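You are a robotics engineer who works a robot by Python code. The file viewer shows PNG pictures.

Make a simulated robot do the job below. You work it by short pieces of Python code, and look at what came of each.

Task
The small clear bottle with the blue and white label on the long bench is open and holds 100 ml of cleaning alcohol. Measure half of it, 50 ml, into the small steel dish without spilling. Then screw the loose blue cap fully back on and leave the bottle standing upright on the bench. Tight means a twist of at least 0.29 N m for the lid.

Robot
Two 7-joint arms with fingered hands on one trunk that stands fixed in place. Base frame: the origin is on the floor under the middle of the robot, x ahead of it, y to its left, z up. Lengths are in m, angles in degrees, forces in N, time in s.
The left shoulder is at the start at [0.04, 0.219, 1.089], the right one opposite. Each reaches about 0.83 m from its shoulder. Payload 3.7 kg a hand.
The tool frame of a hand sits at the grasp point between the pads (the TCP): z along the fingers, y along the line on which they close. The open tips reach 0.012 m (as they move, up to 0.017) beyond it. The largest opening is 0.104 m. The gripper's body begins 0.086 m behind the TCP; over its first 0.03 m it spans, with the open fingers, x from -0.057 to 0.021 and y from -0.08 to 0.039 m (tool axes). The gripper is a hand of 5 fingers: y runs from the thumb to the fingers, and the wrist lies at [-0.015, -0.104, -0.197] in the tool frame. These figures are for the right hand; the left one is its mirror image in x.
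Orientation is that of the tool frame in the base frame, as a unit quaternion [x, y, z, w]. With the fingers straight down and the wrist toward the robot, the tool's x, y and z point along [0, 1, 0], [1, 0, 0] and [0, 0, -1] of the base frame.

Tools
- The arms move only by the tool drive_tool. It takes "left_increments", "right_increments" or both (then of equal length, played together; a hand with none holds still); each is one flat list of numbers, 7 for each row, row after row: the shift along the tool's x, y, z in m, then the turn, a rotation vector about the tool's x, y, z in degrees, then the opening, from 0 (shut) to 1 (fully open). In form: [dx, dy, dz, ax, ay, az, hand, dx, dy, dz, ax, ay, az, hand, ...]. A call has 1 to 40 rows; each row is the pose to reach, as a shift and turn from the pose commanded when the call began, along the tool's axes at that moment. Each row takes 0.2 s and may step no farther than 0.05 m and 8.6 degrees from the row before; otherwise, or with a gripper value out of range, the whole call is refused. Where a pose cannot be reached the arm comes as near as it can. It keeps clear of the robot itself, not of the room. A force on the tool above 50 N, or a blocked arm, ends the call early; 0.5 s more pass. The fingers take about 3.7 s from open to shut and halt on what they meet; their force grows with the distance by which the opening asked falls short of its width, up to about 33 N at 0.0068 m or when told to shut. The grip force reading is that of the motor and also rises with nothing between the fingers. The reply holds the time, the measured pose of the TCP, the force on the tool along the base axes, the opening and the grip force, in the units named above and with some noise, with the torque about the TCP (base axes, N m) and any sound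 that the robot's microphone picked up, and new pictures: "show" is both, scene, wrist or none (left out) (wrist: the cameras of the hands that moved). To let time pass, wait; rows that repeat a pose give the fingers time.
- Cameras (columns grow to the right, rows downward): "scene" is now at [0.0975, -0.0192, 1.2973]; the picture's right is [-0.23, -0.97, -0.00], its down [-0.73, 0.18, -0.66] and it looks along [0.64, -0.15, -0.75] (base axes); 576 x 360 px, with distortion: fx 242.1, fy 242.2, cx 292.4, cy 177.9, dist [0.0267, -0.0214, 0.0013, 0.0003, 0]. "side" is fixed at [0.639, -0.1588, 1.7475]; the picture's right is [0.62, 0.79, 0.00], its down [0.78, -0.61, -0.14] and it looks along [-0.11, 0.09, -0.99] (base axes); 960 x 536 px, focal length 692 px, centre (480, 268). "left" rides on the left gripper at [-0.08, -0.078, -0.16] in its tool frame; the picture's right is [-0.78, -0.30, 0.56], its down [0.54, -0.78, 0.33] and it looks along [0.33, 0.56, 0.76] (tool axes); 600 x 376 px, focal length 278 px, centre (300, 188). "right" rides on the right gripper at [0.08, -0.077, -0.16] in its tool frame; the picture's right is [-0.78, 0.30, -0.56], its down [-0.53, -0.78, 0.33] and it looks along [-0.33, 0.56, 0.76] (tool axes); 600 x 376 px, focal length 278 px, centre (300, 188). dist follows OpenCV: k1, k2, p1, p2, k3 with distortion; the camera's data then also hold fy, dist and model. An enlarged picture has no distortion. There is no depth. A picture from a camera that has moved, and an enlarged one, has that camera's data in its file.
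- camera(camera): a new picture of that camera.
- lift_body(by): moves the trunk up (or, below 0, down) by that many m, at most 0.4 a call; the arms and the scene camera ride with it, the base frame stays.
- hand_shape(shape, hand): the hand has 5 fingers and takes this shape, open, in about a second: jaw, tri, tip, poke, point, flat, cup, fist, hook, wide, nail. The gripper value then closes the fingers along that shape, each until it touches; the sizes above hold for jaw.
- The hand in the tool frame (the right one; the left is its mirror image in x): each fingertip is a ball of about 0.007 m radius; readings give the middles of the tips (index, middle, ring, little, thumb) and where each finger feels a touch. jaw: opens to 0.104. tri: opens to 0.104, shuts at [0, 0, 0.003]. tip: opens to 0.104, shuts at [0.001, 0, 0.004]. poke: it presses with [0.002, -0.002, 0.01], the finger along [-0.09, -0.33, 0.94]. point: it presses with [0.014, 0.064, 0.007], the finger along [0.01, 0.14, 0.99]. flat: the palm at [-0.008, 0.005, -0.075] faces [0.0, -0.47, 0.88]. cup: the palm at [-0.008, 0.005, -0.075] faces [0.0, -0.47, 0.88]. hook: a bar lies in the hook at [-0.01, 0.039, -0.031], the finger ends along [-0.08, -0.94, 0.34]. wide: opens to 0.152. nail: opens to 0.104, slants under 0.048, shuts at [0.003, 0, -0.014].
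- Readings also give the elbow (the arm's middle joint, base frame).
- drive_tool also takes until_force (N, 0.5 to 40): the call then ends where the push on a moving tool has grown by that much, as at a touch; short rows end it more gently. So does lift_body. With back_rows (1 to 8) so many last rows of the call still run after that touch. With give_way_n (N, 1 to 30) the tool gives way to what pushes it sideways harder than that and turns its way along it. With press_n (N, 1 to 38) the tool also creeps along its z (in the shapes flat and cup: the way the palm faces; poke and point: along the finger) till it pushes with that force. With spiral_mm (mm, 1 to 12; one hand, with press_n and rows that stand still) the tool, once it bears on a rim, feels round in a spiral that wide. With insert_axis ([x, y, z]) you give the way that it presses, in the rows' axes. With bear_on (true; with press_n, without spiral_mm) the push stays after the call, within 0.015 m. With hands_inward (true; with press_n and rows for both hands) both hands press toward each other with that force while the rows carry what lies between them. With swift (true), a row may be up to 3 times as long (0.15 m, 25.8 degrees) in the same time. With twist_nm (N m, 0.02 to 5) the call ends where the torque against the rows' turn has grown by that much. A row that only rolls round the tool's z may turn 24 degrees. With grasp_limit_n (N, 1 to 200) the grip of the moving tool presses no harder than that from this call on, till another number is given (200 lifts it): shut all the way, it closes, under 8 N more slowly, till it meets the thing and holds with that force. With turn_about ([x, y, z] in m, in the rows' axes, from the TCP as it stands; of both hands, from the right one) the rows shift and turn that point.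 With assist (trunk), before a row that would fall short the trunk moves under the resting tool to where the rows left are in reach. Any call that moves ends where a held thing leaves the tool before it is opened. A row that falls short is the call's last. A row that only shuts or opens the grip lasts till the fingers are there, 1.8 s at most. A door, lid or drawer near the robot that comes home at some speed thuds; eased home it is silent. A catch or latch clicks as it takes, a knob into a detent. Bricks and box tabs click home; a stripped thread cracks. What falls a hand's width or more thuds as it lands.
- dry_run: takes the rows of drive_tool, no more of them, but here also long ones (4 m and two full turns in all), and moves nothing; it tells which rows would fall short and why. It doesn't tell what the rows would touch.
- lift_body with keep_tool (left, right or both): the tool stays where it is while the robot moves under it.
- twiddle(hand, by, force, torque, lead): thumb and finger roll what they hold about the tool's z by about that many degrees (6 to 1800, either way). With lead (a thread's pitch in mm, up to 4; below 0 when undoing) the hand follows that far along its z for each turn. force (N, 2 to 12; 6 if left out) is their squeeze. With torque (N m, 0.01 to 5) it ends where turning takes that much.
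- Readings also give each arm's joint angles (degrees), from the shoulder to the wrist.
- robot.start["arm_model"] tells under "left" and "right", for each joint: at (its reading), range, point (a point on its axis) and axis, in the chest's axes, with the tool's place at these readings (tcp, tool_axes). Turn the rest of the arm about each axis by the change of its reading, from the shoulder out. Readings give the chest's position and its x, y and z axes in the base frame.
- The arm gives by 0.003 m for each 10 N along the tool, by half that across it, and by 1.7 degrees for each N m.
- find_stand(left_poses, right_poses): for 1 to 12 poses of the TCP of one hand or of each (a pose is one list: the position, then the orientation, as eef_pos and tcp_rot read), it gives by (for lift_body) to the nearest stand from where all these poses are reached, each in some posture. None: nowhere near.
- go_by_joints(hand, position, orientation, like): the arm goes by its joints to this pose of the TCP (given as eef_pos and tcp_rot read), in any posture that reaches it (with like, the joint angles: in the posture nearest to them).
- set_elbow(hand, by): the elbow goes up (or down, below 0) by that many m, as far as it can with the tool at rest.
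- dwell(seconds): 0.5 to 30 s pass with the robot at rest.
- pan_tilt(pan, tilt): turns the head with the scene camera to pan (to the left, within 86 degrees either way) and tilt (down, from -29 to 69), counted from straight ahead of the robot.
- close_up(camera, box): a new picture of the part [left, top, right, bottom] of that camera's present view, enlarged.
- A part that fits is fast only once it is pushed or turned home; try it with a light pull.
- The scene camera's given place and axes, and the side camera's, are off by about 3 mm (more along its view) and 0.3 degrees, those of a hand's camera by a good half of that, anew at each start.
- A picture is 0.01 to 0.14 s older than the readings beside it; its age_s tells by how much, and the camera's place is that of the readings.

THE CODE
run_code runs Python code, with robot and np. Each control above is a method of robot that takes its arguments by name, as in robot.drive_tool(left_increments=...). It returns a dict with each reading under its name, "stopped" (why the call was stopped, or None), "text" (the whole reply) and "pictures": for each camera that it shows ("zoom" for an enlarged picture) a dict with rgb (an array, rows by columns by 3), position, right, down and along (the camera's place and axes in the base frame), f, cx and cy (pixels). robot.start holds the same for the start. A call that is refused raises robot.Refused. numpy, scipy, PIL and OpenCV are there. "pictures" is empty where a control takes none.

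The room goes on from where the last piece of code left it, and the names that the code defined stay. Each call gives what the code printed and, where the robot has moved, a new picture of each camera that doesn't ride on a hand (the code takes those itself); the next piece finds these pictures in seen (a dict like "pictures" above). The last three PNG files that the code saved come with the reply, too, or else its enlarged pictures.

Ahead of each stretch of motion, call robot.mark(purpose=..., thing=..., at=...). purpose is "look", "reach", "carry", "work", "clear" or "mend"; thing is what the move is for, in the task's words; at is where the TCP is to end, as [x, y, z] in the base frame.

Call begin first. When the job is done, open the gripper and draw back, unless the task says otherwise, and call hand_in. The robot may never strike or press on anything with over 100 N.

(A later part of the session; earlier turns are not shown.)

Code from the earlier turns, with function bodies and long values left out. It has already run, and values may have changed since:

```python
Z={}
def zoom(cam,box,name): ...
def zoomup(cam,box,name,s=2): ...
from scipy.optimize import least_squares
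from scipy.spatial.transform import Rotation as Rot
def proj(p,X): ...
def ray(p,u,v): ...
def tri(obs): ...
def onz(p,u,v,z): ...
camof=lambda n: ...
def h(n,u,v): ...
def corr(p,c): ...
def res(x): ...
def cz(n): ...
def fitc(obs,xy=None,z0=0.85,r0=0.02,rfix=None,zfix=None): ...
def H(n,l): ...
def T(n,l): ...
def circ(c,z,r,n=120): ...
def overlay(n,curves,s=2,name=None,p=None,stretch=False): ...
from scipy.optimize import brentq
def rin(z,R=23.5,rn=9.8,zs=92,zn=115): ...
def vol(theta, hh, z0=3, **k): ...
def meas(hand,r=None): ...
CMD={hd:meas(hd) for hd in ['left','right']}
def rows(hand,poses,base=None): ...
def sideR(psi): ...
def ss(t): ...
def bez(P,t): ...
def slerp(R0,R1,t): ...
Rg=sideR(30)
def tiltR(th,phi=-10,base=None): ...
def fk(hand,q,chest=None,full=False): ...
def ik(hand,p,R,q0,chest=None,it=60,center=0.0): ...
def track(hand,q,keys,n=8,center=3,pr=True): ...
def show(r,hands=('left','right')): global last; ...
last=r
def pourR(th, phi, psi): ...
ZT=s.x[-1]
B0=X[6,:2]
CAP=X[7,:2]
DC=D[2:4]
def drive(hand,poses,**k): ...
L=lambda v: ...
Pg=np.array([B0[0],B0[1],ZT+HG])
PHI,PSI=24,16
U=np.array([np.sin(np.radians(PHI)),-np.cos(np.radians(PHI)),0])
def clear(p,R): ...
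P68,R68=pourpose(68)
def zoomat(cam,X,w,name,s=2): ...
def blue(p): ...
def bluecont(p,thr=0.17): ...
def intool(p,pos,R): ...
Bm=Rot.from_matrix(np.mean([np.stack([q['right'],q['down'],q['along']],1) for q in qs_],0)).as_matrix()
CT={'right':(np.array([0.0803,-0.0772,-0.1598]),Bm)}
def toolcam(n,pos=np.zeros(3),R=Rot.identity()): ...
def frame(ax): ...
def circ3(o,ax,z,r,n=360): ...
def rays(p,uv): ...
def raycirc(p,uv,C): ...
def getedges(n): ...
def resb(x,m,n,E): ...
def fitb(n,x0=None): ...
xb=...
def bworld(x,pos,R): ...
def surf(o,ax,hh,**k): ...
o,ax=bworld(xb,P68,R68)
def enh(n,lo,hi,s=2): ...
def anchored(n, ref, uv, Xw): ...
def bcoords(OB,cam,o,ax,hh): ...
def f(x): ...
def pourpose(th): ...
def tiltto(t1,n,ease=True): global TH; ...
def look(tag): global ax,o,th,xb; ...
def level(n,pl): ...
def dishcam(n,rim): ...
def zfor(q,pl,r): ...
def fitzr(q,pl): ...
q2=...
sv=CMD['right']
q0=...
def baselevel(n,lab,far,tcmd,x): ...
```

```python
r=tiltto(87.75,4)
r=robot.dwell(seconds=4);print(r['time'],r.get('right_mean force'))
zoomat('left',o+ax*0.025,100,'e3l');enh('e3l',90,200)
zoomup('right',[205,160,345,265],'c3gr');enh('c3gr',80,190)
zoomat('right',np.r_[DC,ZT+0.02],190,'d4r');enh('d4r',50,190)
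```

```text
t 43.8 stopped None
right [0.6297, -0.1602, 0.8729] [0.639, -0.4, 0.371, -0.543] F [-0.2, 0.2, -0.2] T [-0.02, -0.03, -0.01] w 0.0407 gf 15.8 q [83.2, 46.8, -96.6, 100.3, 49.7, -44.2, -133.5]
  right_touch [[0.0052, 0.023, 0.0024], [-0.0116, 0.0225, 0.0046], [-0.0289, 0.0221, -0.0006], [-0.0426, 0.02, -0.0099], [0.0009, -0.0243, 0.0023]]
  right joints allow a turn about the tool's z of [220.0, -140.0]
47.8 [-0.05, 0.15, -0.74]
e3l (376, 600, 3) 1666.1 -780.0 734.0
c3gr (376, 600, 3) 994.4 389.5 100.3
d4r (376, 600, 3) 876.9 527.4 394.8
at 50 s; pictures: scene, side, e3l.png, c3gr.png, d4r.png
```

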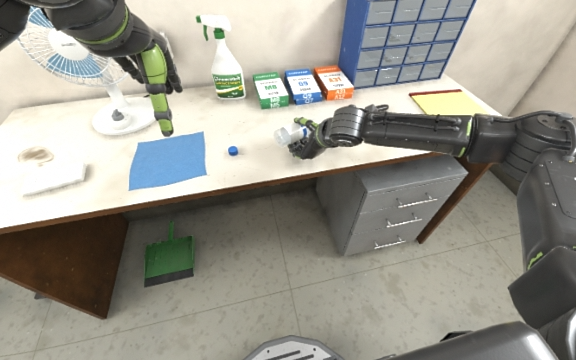

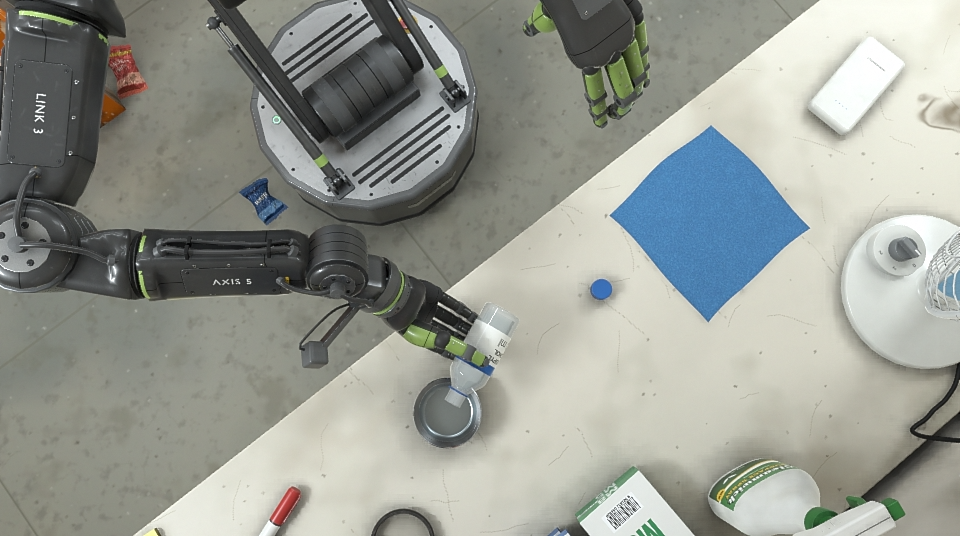

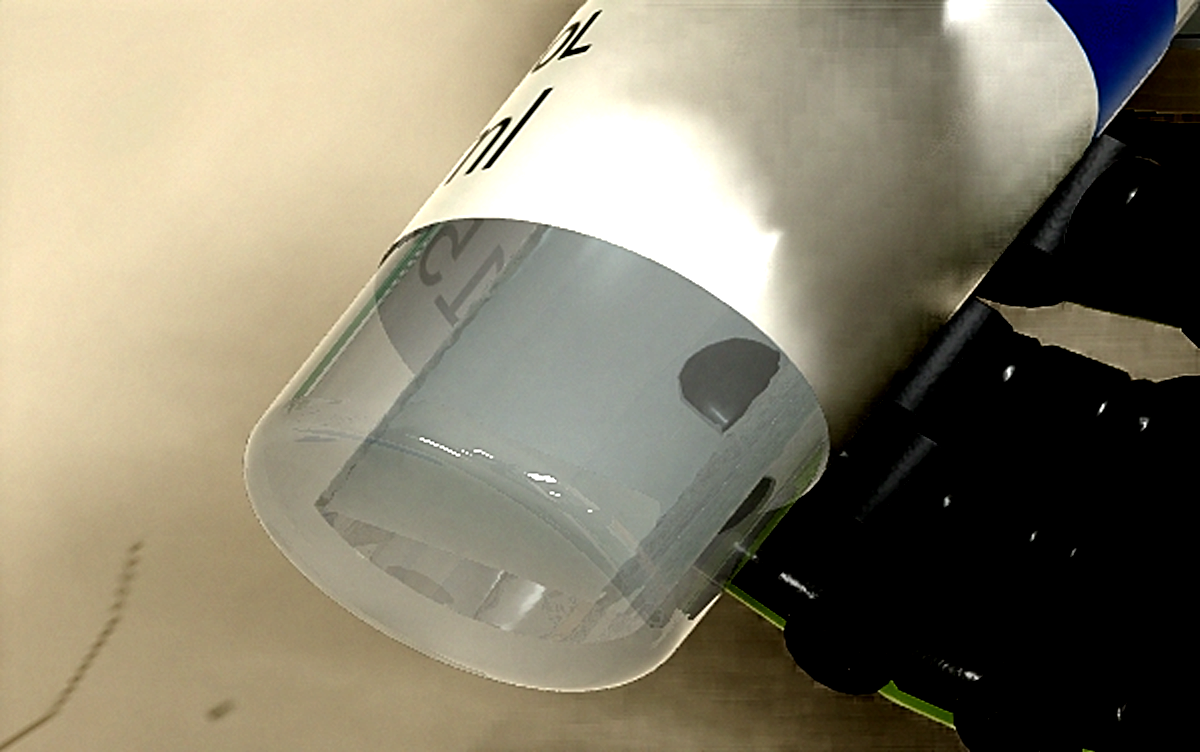

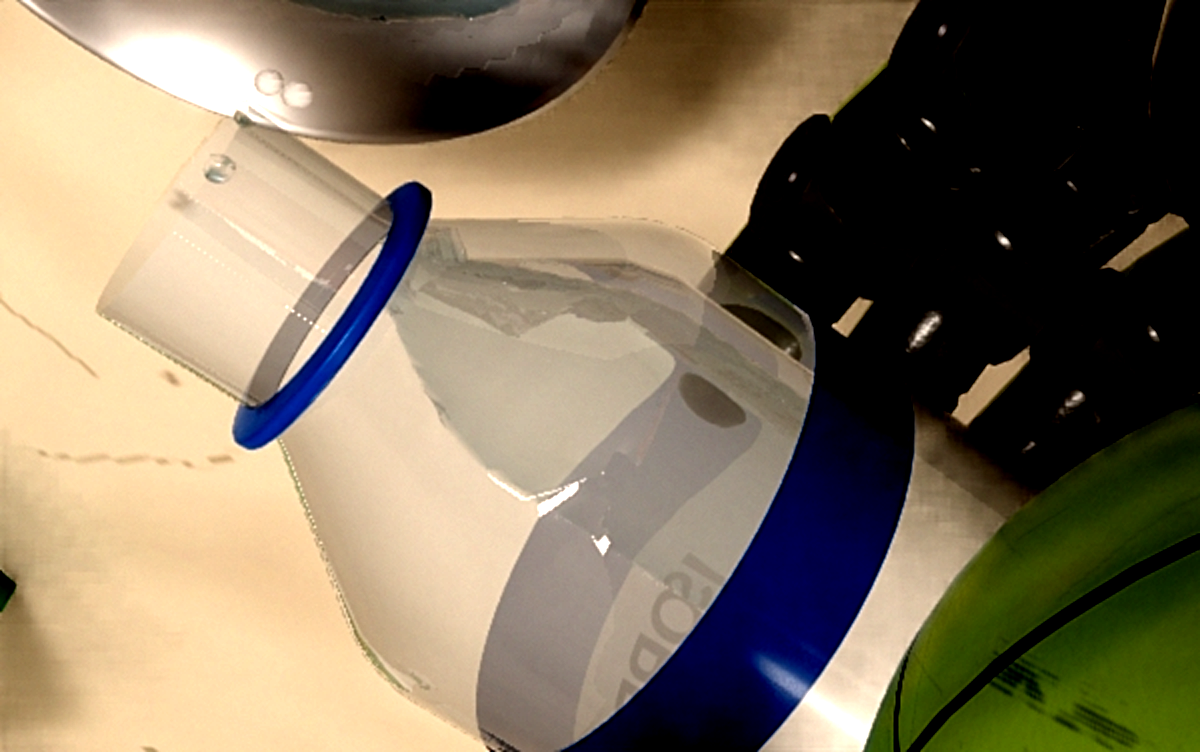

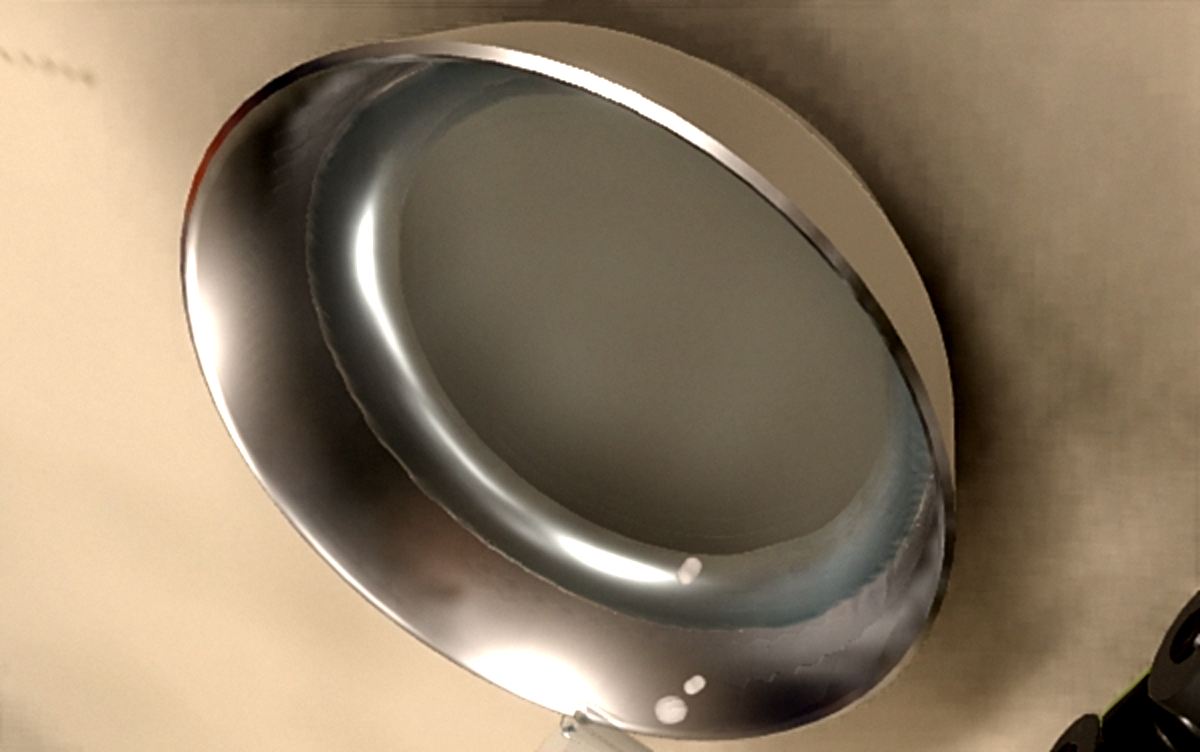

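```python
o,ax=bworld(xb,*CMD['right']);th=np.degrees(np.arccos(ax[2]));print(th)
level('c3gr',[(390,315),(408,355),(425,392),(445,428),(485,468),(545,511),(630,560),(702,606)])
baselevel('e3l',[(380,263),(412,231),(475,218),(555,226),(645,257),(735,310),(795,367),(824,420),(829,455)],[(532,228),(475,300),(417,373),(365,437),(316,503)],87.75,xb)
q4=dishcam('d4r',[(181,265),(220,130),(350,48),(210,395),(305,535),(465,668),(710,740),(850,698),(930,622),(954,525),(860,277),(720,142)])
print('liq',fitzr(q4,[(307,245),(325,152),(385,88),(325,342),(380,440),(450,515),(545,578),(640,617),(740,630),(835,603),(893,558),(926,495)]))
```

```text
89.56338278093871
hh -7.52 over lip 0.97 vol 49.5 [-1.1 -0.8 -0.   0.5  0.5  1.  -0.1 -0.3]
e3l [2.  0.4] [0.  0.1 0.  0.  0.  0.  0.  0.1 0.1] hh [-7.18] [ 0.2  0.1  0.   0.  -0.4] vol 51.2
shift [0.2 0.1 2.5] [ 0.03  0.01 -0.05  0.2  -0.46  0.19  0.42 -0.65  0.13  0.18 -0.06  0.02
  0.01  0.01  0.12]
liq (array([17.7, 38.3]), array([-0.1, -0. , -0.4,  0.2,  0.1,  0. , -0.4, -0.1,  0.3, -0.1,  0.2,
        0.2]))
at 50 s; pictures: none, as the robot has not moved
```

```python
robot.dwell(seconds=1.0)
def uprightR(dy,dz):
    a=np.array([1,np.radians(dy),np.radians(dz)]);a/=np.linalg.norm(a);v=np.cross(a,[1,0,0]);return Rg*Rot.from_rotvec(v)
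Rup=uprightR(2.1,-1.0);Pup=Pg+[0,0,0.007]
back=[]
# tip back over the dish, flowing on into the carry
for t in [86.9,84.8,81.5,77.5,73,68]: back.append((*pourpose(t),0.0))
N=20
for i in range(1,N+1):
    s_=i/N;tr=(1-min(1,s_/0.9))**1.35;t=(1-s_)**1.6
    p=bez([Pup,Pg+[0,0,0.06],P68+[0,0,0.03]-U*0.02,P68],t)
    R=pourR(68*tr,PHI,30+(PSI-30)*tr)*slerp(Rot.identity(),Rg.inv()*Rup,s_);back.append((p,R,0.0))
print([clear(p,R) for p,R,_ in back])
assert min(min(clear(p,R)) for p,R,_ in back)>=5
robot.mark(purpose='carry',thing='small clear bottle',at=L(Pg))
r=drive('right',back,grasp_limit_n=16)
zoomup('right',[205,160,345,265],'ugr');xu=fitb('ugr',xb)
zoomup('left',[392,50,522,135],'b3l');enh('b3l',90,220)
zoomup('scene',[275,108,361,162],'d5s')
```

```text
[(13, 13), (13, 12), (13, 9), (13, 7), (13, 10), (13, 14), (16, 23), (20, 29), (23, 34), (25, 38), (27, 41), (29, 42), (30, 42), (31, 42), (32, 40), (32, 38), (32, 36), (30, 33), (27, 30), (23, 28), (20, 25), (17, 22), (14, 20), (10, 19), (7, 19), (6, 19)]
t 58.7 stopped None
right [0.6339, -0.1014, 0.8758] [0.686, 0.195, 0.679, -0.173] F [-0.6, 0.1, -0.3] T [0.0, -0.01, 0.01] w 0.0407 gf 16.5 q [84.5, 22.6, -127.2, 93.8, -14.2, -84.9, -143.2]
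  right_touch [[0.0057, 0.0235, 0.0028], [-0.0114, 0.0216, 0.0037], [-0.0278, 0.0218, -0.0006], [-0.0418, 0.0197, -0.0101], [0.0012, -0.026, 0.0029]]
  right joints allow a turn about the tool's z of [110.0, -60.0]
ugr (376, 600, 3) 994.4 389.5 100.3
ugr [-68.9  -2.9   0.6] [ 2.07 -1.33] 0.027
b3l (376, 600, 3) 1228.3 -394.5 610.4
d5s (358, 576, 3) 1610.9 118.1 464.1
at 59 s; pictures: scene, side, ugr.png, b3l.png, d5s.png
```

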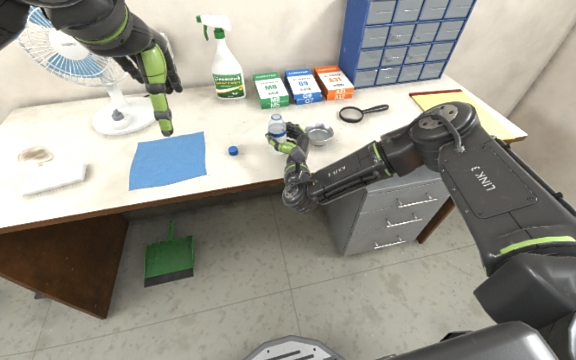

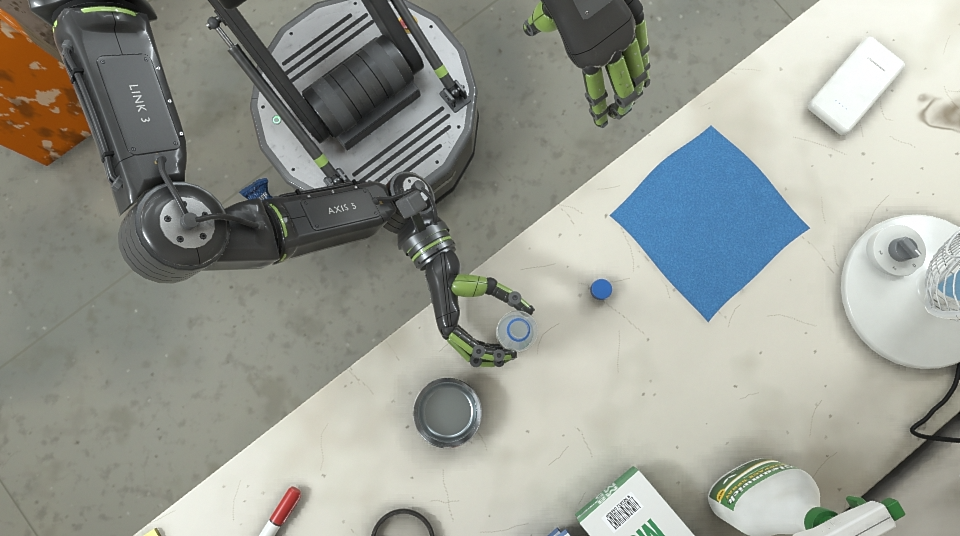

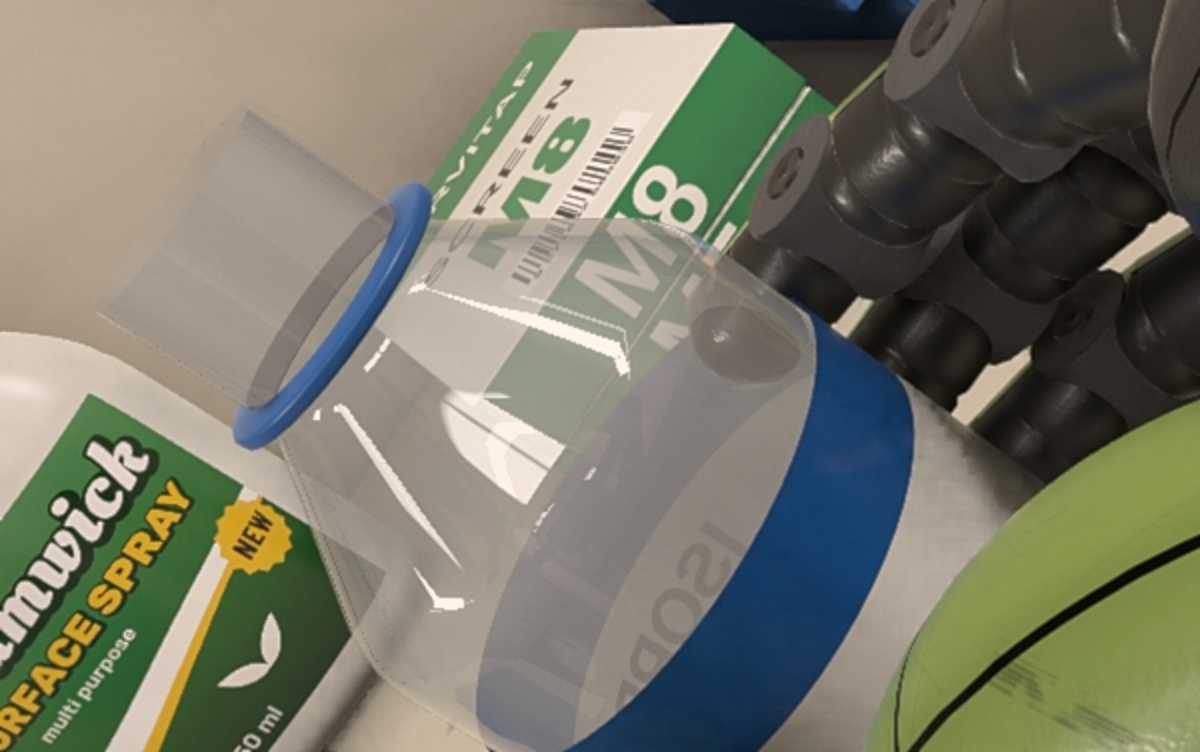

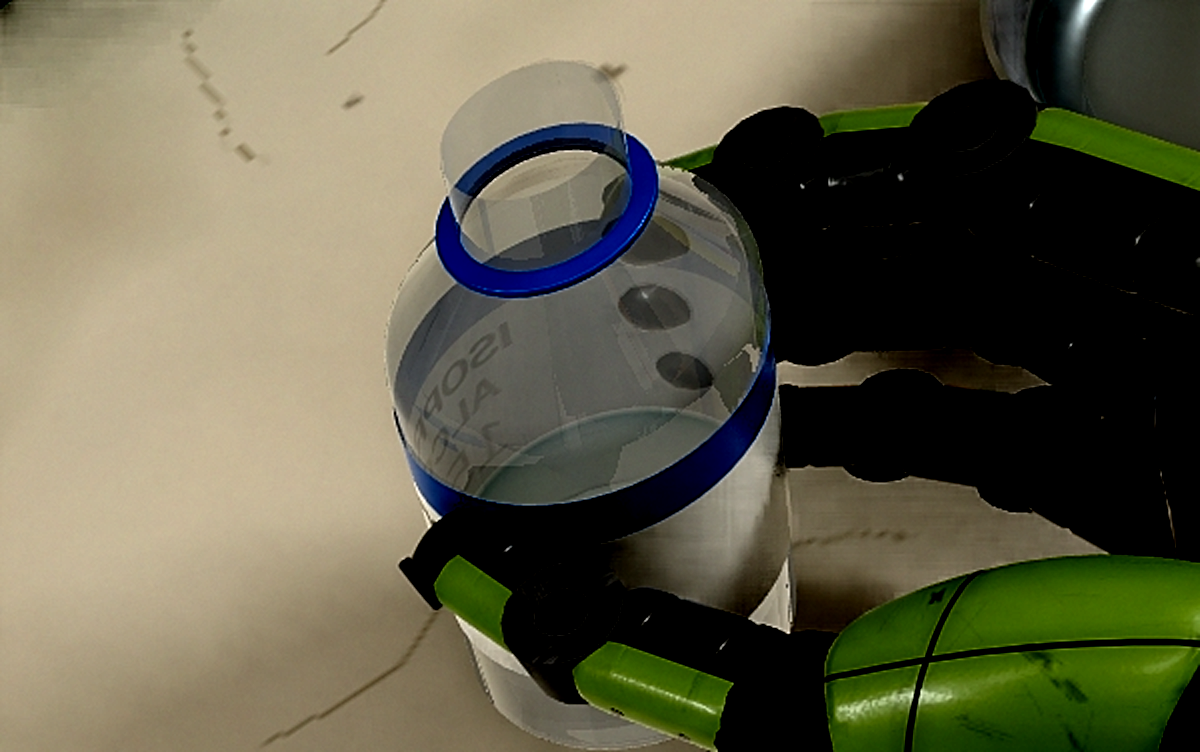

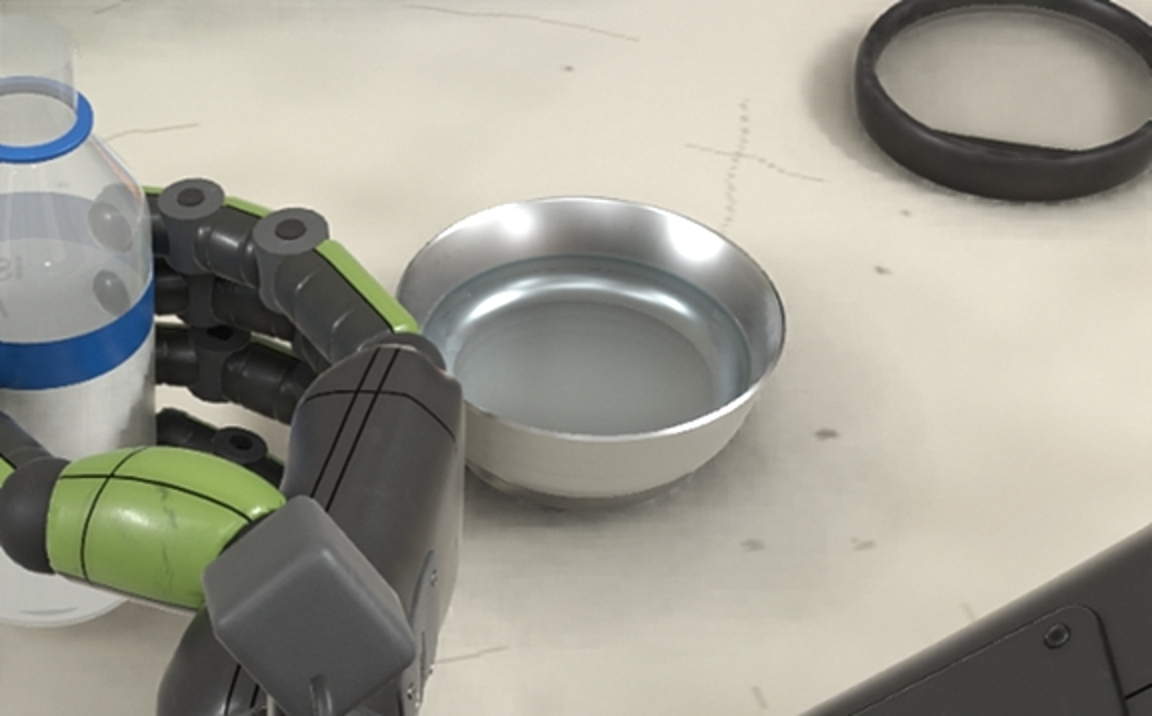

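```python
def uplevel(n,ringuv,pl,rw,r=0.0233):
    q=anchored(n,n,ringuv,rw);zb=rw[2]-0.1163
    zs=[brentq(lambda z:np.linalg.norm(onz(q,u/2,v/2,zb+z)[:2]-rw[:2])-r,z0-0.008,z0+0.006)*1000 for u,v,z0 in pl]
    print(n,np.round(zs,1),np.mean(zs).round(2))
    overlay(n,[circ(rw[:2],zb+np.mean(zs)/1000,r,40),circ(rw[:2],zb+0.0808,0.0254,40)],p=q,stretch=(110,200));return np.mean(zs)
o,ax=bworld(xu,*CMD['right']);rw=o+ax*0.1163;print(rw,ax)
l0=uplevel('bl',(551.5,193),[(u,v,0.062) for u,v in [(620,283),(560,292),(500,319),(680,286),(720,300)]],np.r_[B0,ZT+0.1163])
l1=uplevel('b3l',(547,210),[(u,v,0.033) for u,v in [(520,453),(560,429),(600,414),(650,407),(690,412),(720,424)]],rw)
for z0 in [1.5,2,3,4]: print(z0,100*(l1-z0)/(l0-z0))
zoomup('side',[368,368,528,458],'d5t');enh('d5t',60,230)
```

```text
[ 0.63360191 -0.10258702  0.92374514] [-0.00519061 -0.00248863  0.99998343]
bl [62.  63.4 64.9 61.8 61.9] 62.8
b3l [33.9 33.7 33.7 33.5 32.9 32. ] 33.29
1.5 51.86320447244123
2 51.467339569327216
3 50.65575016179164
4 49.81655544899773
d5t (536, 960, 3) 4123.2 670.6 -595.6
at 59 s; pictures: bl_o.png, b3l_o.png, d5t.png
```

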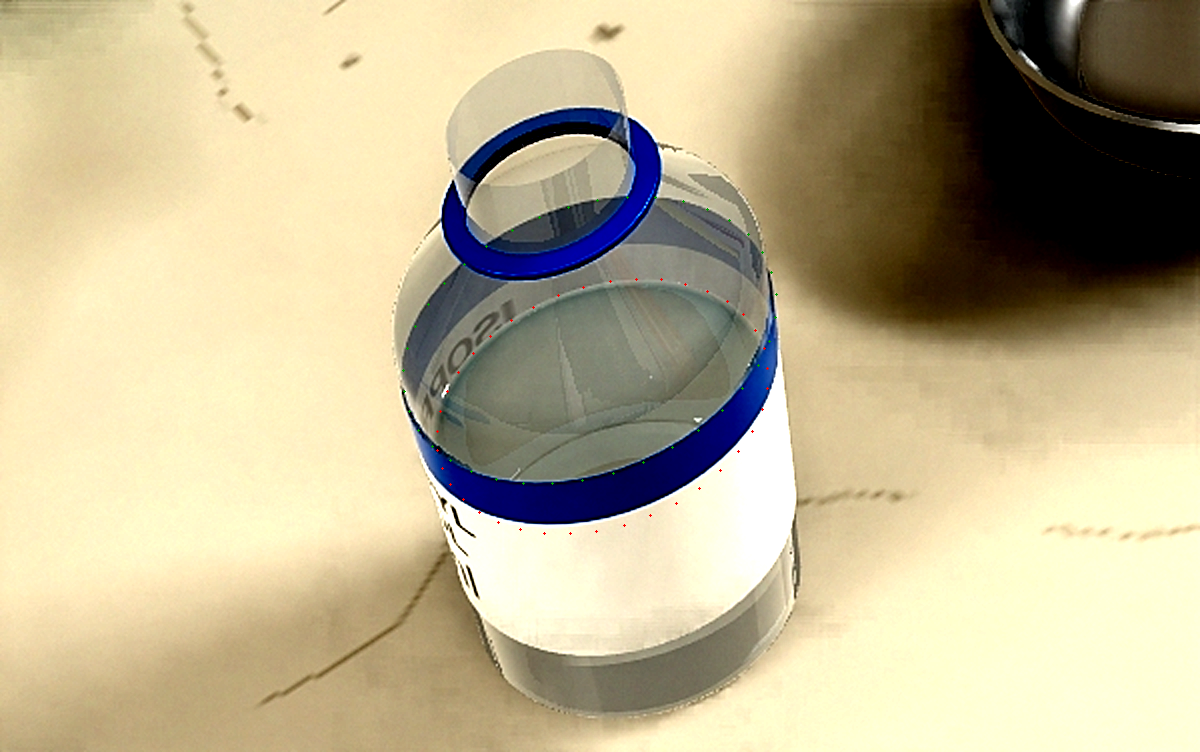

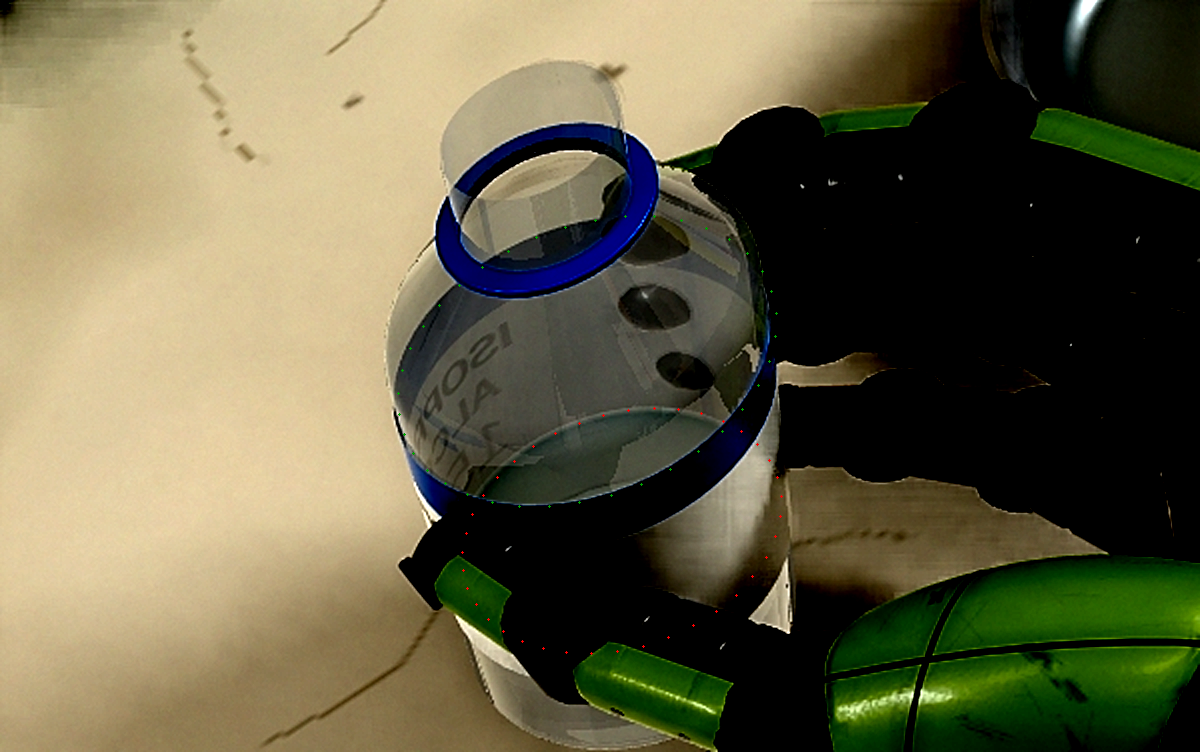

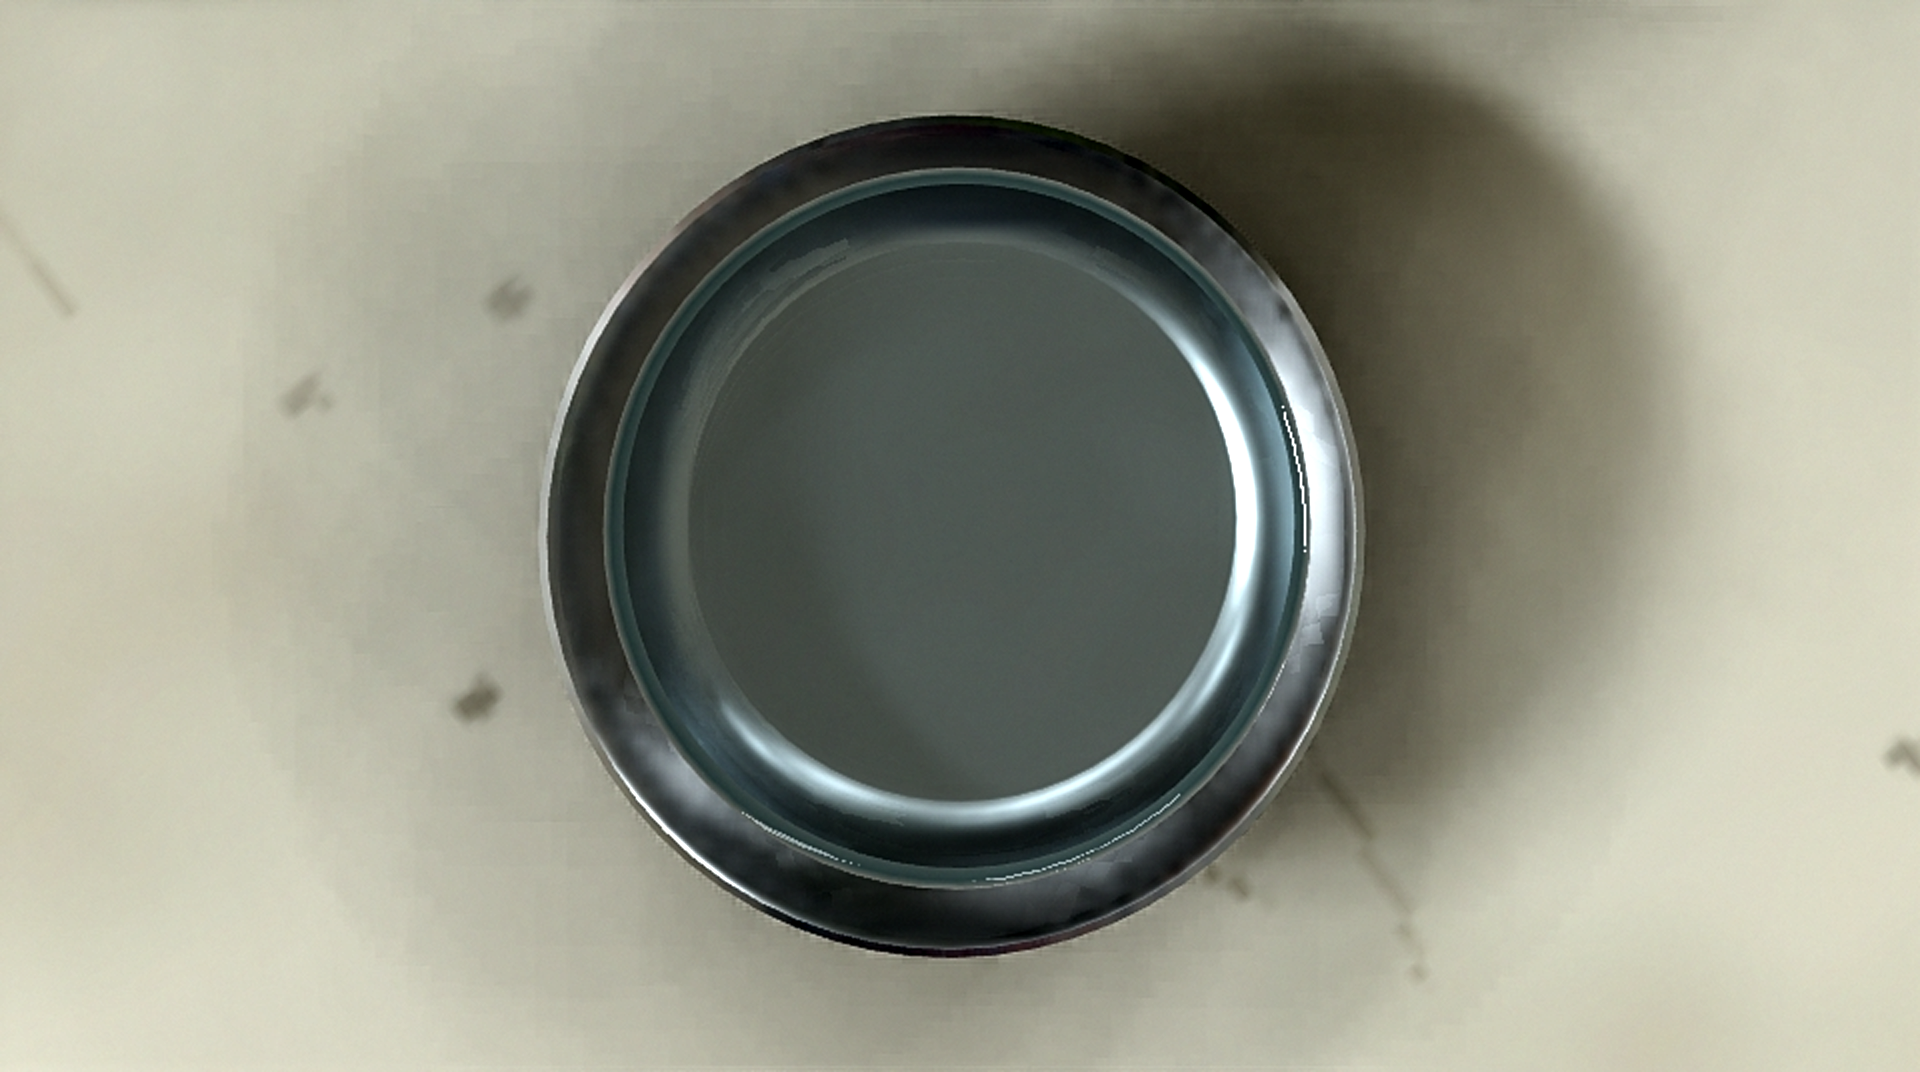

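```python
robot.mark(purpose='carry',thing='small clear bottle',at=L(Pg))
r=drive('right',[(Pup-[0,0,d],Rup,0.0) for d in [0.002,0.004,0.0055,0.0065,0.0073,0.008,0.0086]],until_force=3,grasp_limit_n=16)
def downR(yaw):
    a=np.radians(yaw);y=np.array([np.cos(a),np.sin(a),0]);z=np.array([0,0,-1.]);return Rot.from_matrix(np.stack([np.cross(y,z),y,z],1))
CMD['left']=meas('left')
Pc=np.r_[CAP,ZT+0.0135];Pn=np.r_[B0,ZT+0.14]
for yaw in [-20,-45]:
    keys=[CMD['left'],(Pc+[0,0,0.06],downR(yaw)),(Pc,downR(yaw)),(Pc+[0,0,0.16],downR(yaw)),(Pn,downR(yaw)),(Pn,downR(yaw-45)),(Pn,downR(yaw-90))]
    track('left',np.array(last['left_joint angles']),keys)
    print(robot.dry_run(left_increments=rows('left',[(p,R,0.4) for p,R in keys[1:]]))['text'])
```

```text
t 60.3 stopped None
right [0.6346, -0.1016, 0.8699] [0.686, 0.197, 0.68, -0.17] F [0.5, 0.5, 2.5] T [0.02, -0.02, 0.02] w 0.0407 gf 16.2 q [83.6, 22.1, -127.4, 92.6, -14.7, -84.8, -142.8]
  right_touch [[0.0061, 0.0221, 0.0032], [-0.0106, 0.0219, 0.003], [-0.0274, 0.0224, 0.0003], [-0.0421, 0.0191, -0.01], [0.0004, -0.0259, 0.0029]]
  right joints allow a turn about the tool's z of [110.0, -60.0]
[ 83.  14. -80.  62.  62. -61.  31.] 0.0 [0.35 0.28 1.05] [0.57 0.08 1.07]
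[ 75.  13. -76.  60.  55. -58.  29.] 0.0 [0.35 0.27 1.01] [0.57 0.08 1.01]
[ 88.  12. -68.  59.  62. -74.  25.] 0.0 [0.36 0.27 1.09] [0.57 0.08 1.17]
[ 88.  -6. -73.  49.  56. -71.  35.] 0.0 [0.36 0.17 1.08] [ 0.54 -0.05  1.14]
[ 89. -12. -58.  22.  81. -70. -35.] 0.0 [0.35 0.14 1.09] [ 0.6  -0.    1.14]
[ 93. -18. -46.   3.  82. -90. -87.] 0.0675 [0.34 0.1  1.12] [0.62 0.01 1.13]
left hand would fall short: row 6 (row 6: the arm is stretched; short by 0.001 m and 42.0 degrees; no clear posture reaches the last pose from here; with assist the robot looks for a place from which the rows are in reach)
left fingertips at the last pose, as now bent (base frame): [[0.608, -0.156, 0.937], [0.624, -0.162, 0.936], [0.64, -0.169, 0.94], [0.655, -0.171, 0.959], [0.654, -0.048, 0.938]]
[ 81.  13. -73.  52.  79. -60.  -9.] 0.0 [0.35 0.27 1.04] [0.6  0.11 1.07]
[ 73.  12. -68.  50.  73. -57. -13.] 0.0 [0.34 0.26 1.  ] [0.6  0.11 1.01]
[ 87.  10. -62.  49.  75. -73. -10.] 0.0 [0.36 0.26 1.08] [0.6  0.11 1.17]
[ 86.  -5. -66.  43.  69. -67.  -0.] 0.0 [0.36 0.17 1.08] [ 0.57 -0.02  1.14]
[ 88. -13. -50.  18.  82. -81. -62.] 0.0343 [0.35 0.13 1.09] [0.61 0.01 1.13]
[  88.  -14.  -45.   18.   77. -104.  -99.] 0.1038 [0.35 0.13 1.09] [0.61 0.01 1.13]
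left hand would fall short: row 5, 6 (row 5: the arm is stretched; short by 0.001 m and 22.0 degrees; no clear posture reaches the last pose from here; with assist the robot looks for a place from which the rows are in reach)
left fingertips at the last pose, as now bent (base frame): [[0.589, -0.14, 0.937], [0.6, -0.153, 0.936], [0.611, -0.165, 0.94], [0.624, -0.174, 0.959], [0.676, -0.062, 0.938]]
at 60 s; pictures: scene, side
```

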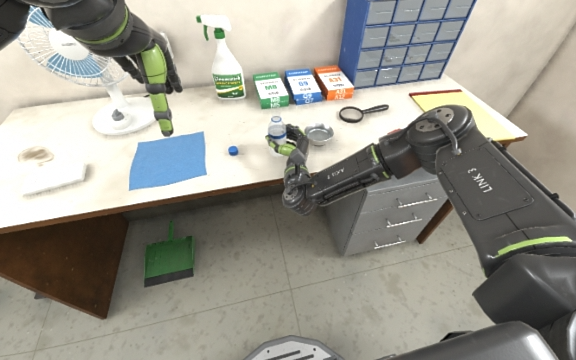

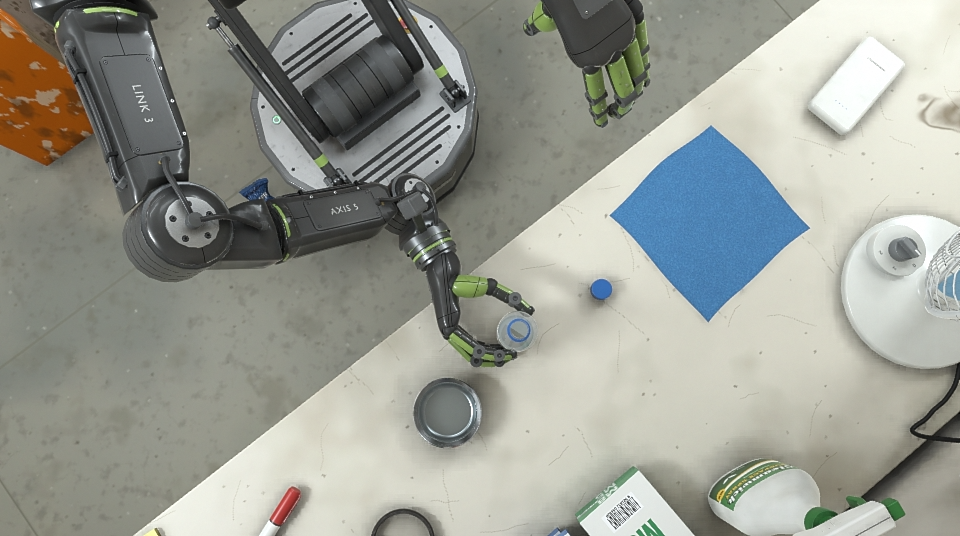

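```python
Rc=downR(0)
robot.mark(purpose='reach',thing='loose blue cap',at=L(Pc))
r=robot.hand_shape(shape='tip',hand='left');show(r,['left']);print(r['left_fingertips'])
CMD['left']=(np.array([0.4639,0.0883,1.0876]),meas('left')[1])
p0,R0=CMD['left'];P1=Pc+[0,0,0.03];N=16
r=drive('left',[(bez([p0,p0+[0.10,-0.03,-0.04],P1+[0,0,0.10],P1],ss(i/N)),slerp(R0,Rc,i/N),1-0.55*min(1,i/14)) for i in range(1,N+1)])
print(r['left_fingertips'])
zoomat('left',np.r_[CAP,ZT+0.025],170,'k0l')
zoomat('scene',np.r_[CAP,ZT+0.04],96,'k0s')
zoomat('side',np.r_[CAP,ZT+0.02],200,'k0t')
```

```text
t 61.2 stopped None
left [0.4636, 0.0889, 1.0876] [0.706, 0.708, 0.0, 0.0] F [-0.1, 0.3, 0.5] T [0.01, -0.04, 0.0] w 0.1036 gf 0.0 q [104.7, 31.2, -68.9, 108.1, 74.3, -104.1, 71.5]
  right_touch [[0.0063, 0.0226, 0.0026], [-0.0112, 0.0223, 0.003], [-0.0286, 0.0219, 0.0], [-0.0424, 0.0173, -0.009], [0.0027, -0.0257, 0.0031]]
[[-0.0002, 0.0574, 0.0033], [0.0095, -0.0036, -0.0458], [0.0248, -0.0067, -0.0529], [0.0361, -0.0092, -0.0575], [0.0001, -0.0586, 0.002]]
t 65.6 stopped None
left [0.6602, 0.0281, 0.8457] [0.706, 0.708, 0.0, 0.0] F [0.5, 0.2, -0.7] T [0.02, 0.03, 0.0] w 0.0467 gf 0.1 q [82.9, 10.8, -86.0, 62.1, 51.9, -67.0, 57.8]
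  right_touch [[0.0071, 0.0231, 0.0026], [-0.0093, 0.0218, 0.0041], [-0.0284, 0.0219, -0.0003], [-0.041, 0.0193, -0.0103], [0.0006, -0.0265, 0.0034]]
  left joints allow a turn about the tool's z of [70.0, -50.0]
[[0.0003, 0.0301, 0.0039], [0.0087, -0.0043, -0.0465], [0.0252, -0.0072, -0.0552], [0.037, -0.008, -0.0614], [-0.0004, -0.0317, 0.0028]]
k0l (376, 600, 3) 980.0 236.5 -6.1
k0s (358, 576, 3) 1449.1 659.9 393.8
k0t (536, 960, 3) 3323.2 -91.2 164.8
at 66 s; pictures: scene, side, k0l.png, k0s.png, k0t.png
```

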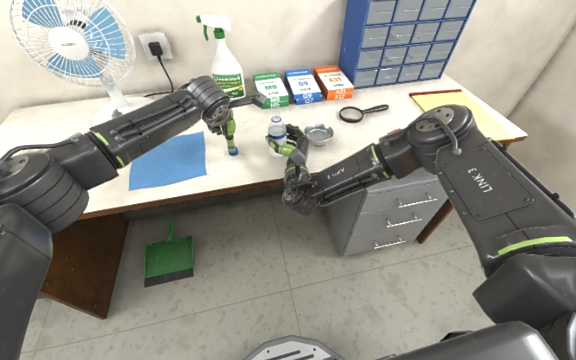

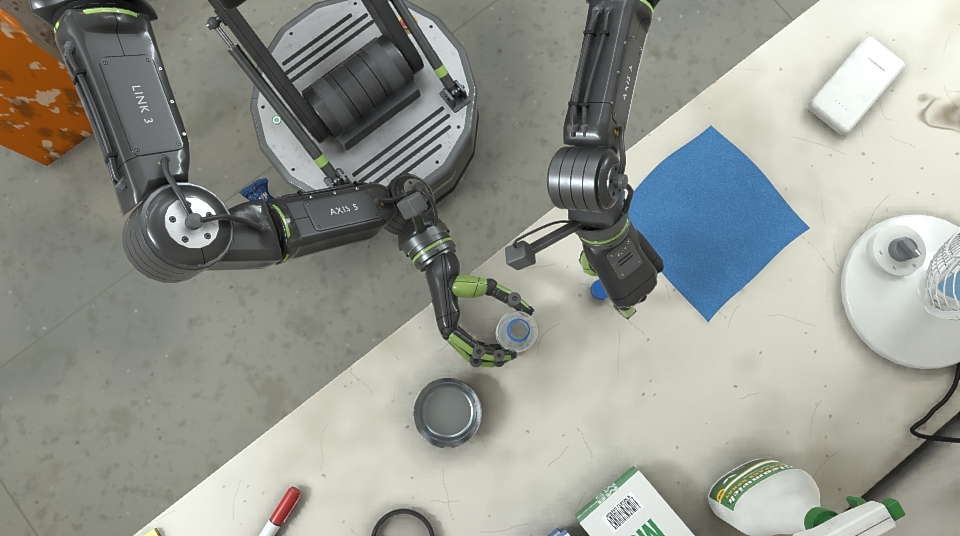

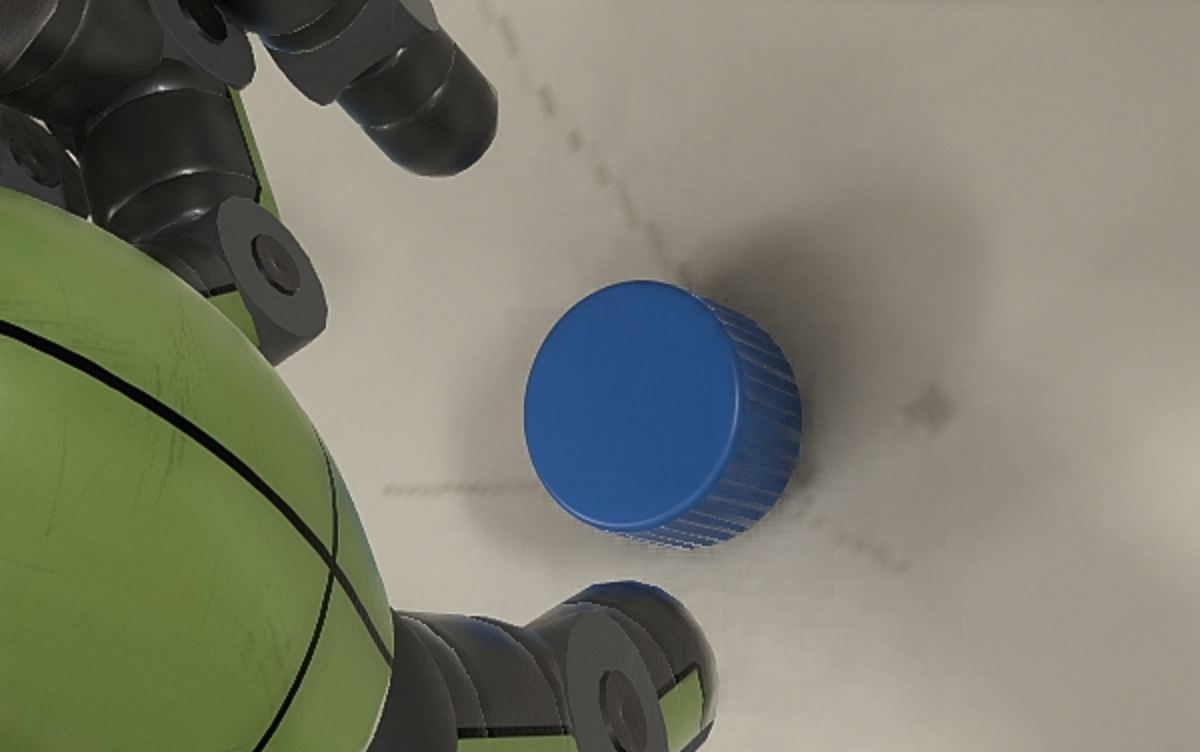

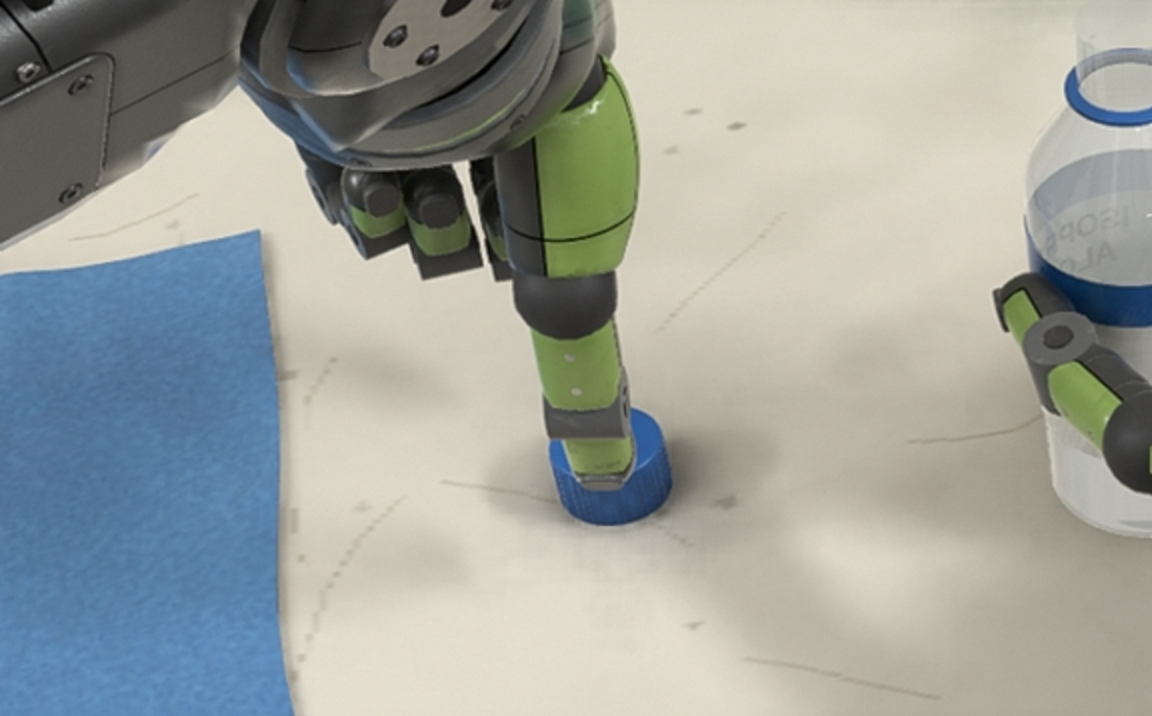

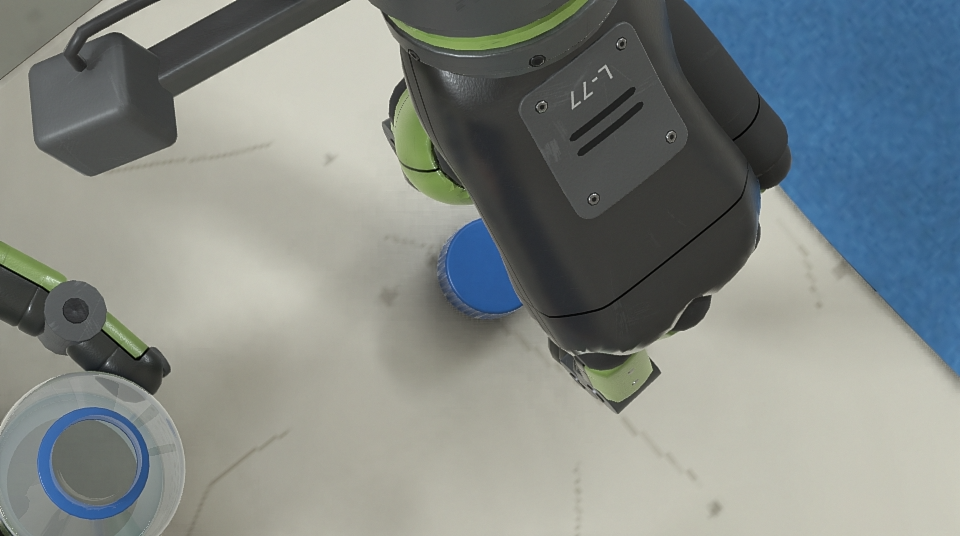

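```python
M=np.diag([-1,1,1.]);Bl=M@Bm;Bl[:,0]*=-1
CT['left']=(M@CT['right'][0],Bl)
q=intool(Z['k0l'],*CMD['left']);print(q['position'],q['right'],q['along'],Bl.T)
q=toolcam('k0l')
print('tips px',proj(q,np.array(last['left_fingertips'])[[0,4]])*2)
top=[(525,410),(640,280),(738,400),(630,531),(560,315),(555,495),(710,310),(708,490)]
def f(x): return [(np.linalg.norm(onz(q,u/2,v/2,x[2])[:2]-x[:2])-0.0137)*1000 for u,v in top]
s=least_squares(f,[0,0,0.03],x_scale=1e-3);print(s.x,s.fun.round(2))
for zz in [0.027,0.0283,0.030]:
    P=np.array([onz(q,u/2,v/2,zz)[:2] for u,v in top]);c=least_squares(lambda x:np.linalg.norm(P-x[:2],axis=1)-x[2],[0,0,0.014],x_scale=1e-3).x;print(zz,(c*1000).round(2))
pl,Rl=CMD['left']
print('scene: thumb',proj(cz('k0s'),pl+Rl.apply(last['left_fingertips'][4]))*2,'cap',proj(cz('k0s'),np.r_[CAP,ZT+0.0076])*2)
```

```text
[-0.08074374 -0.07833364 -0.16088923] [-0.7768 -0.2948  0.5565] [0.3358 0.5536 0.7621] [[-0.7759321  -0.29350413  0.55837685]
 [ 0.53306118 -0.77838606  0.33160357]
 [ 0.33730574  0.55495087  0.76043039]]
tips px [[444.09175757 119.72381559]
 [640.37394496 672.9618504 ]]
[0.00299244 0.00239438 0.02953401] [-0.11 -0.08 -0.3   0.19  0.27 -0.26  0.04  0.23]
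0.027 [ 1.88  1.34 13.51]
0.0283 [ 2.45  1.88 13.61]
0.03 [ 3.2   2.59 13.73]
scene: thumb [[596.16072179 449.24061634]] cap [[610.42208093 465.0975237 ]]
at 66 s; pictures: none, as the robot has not moved
```

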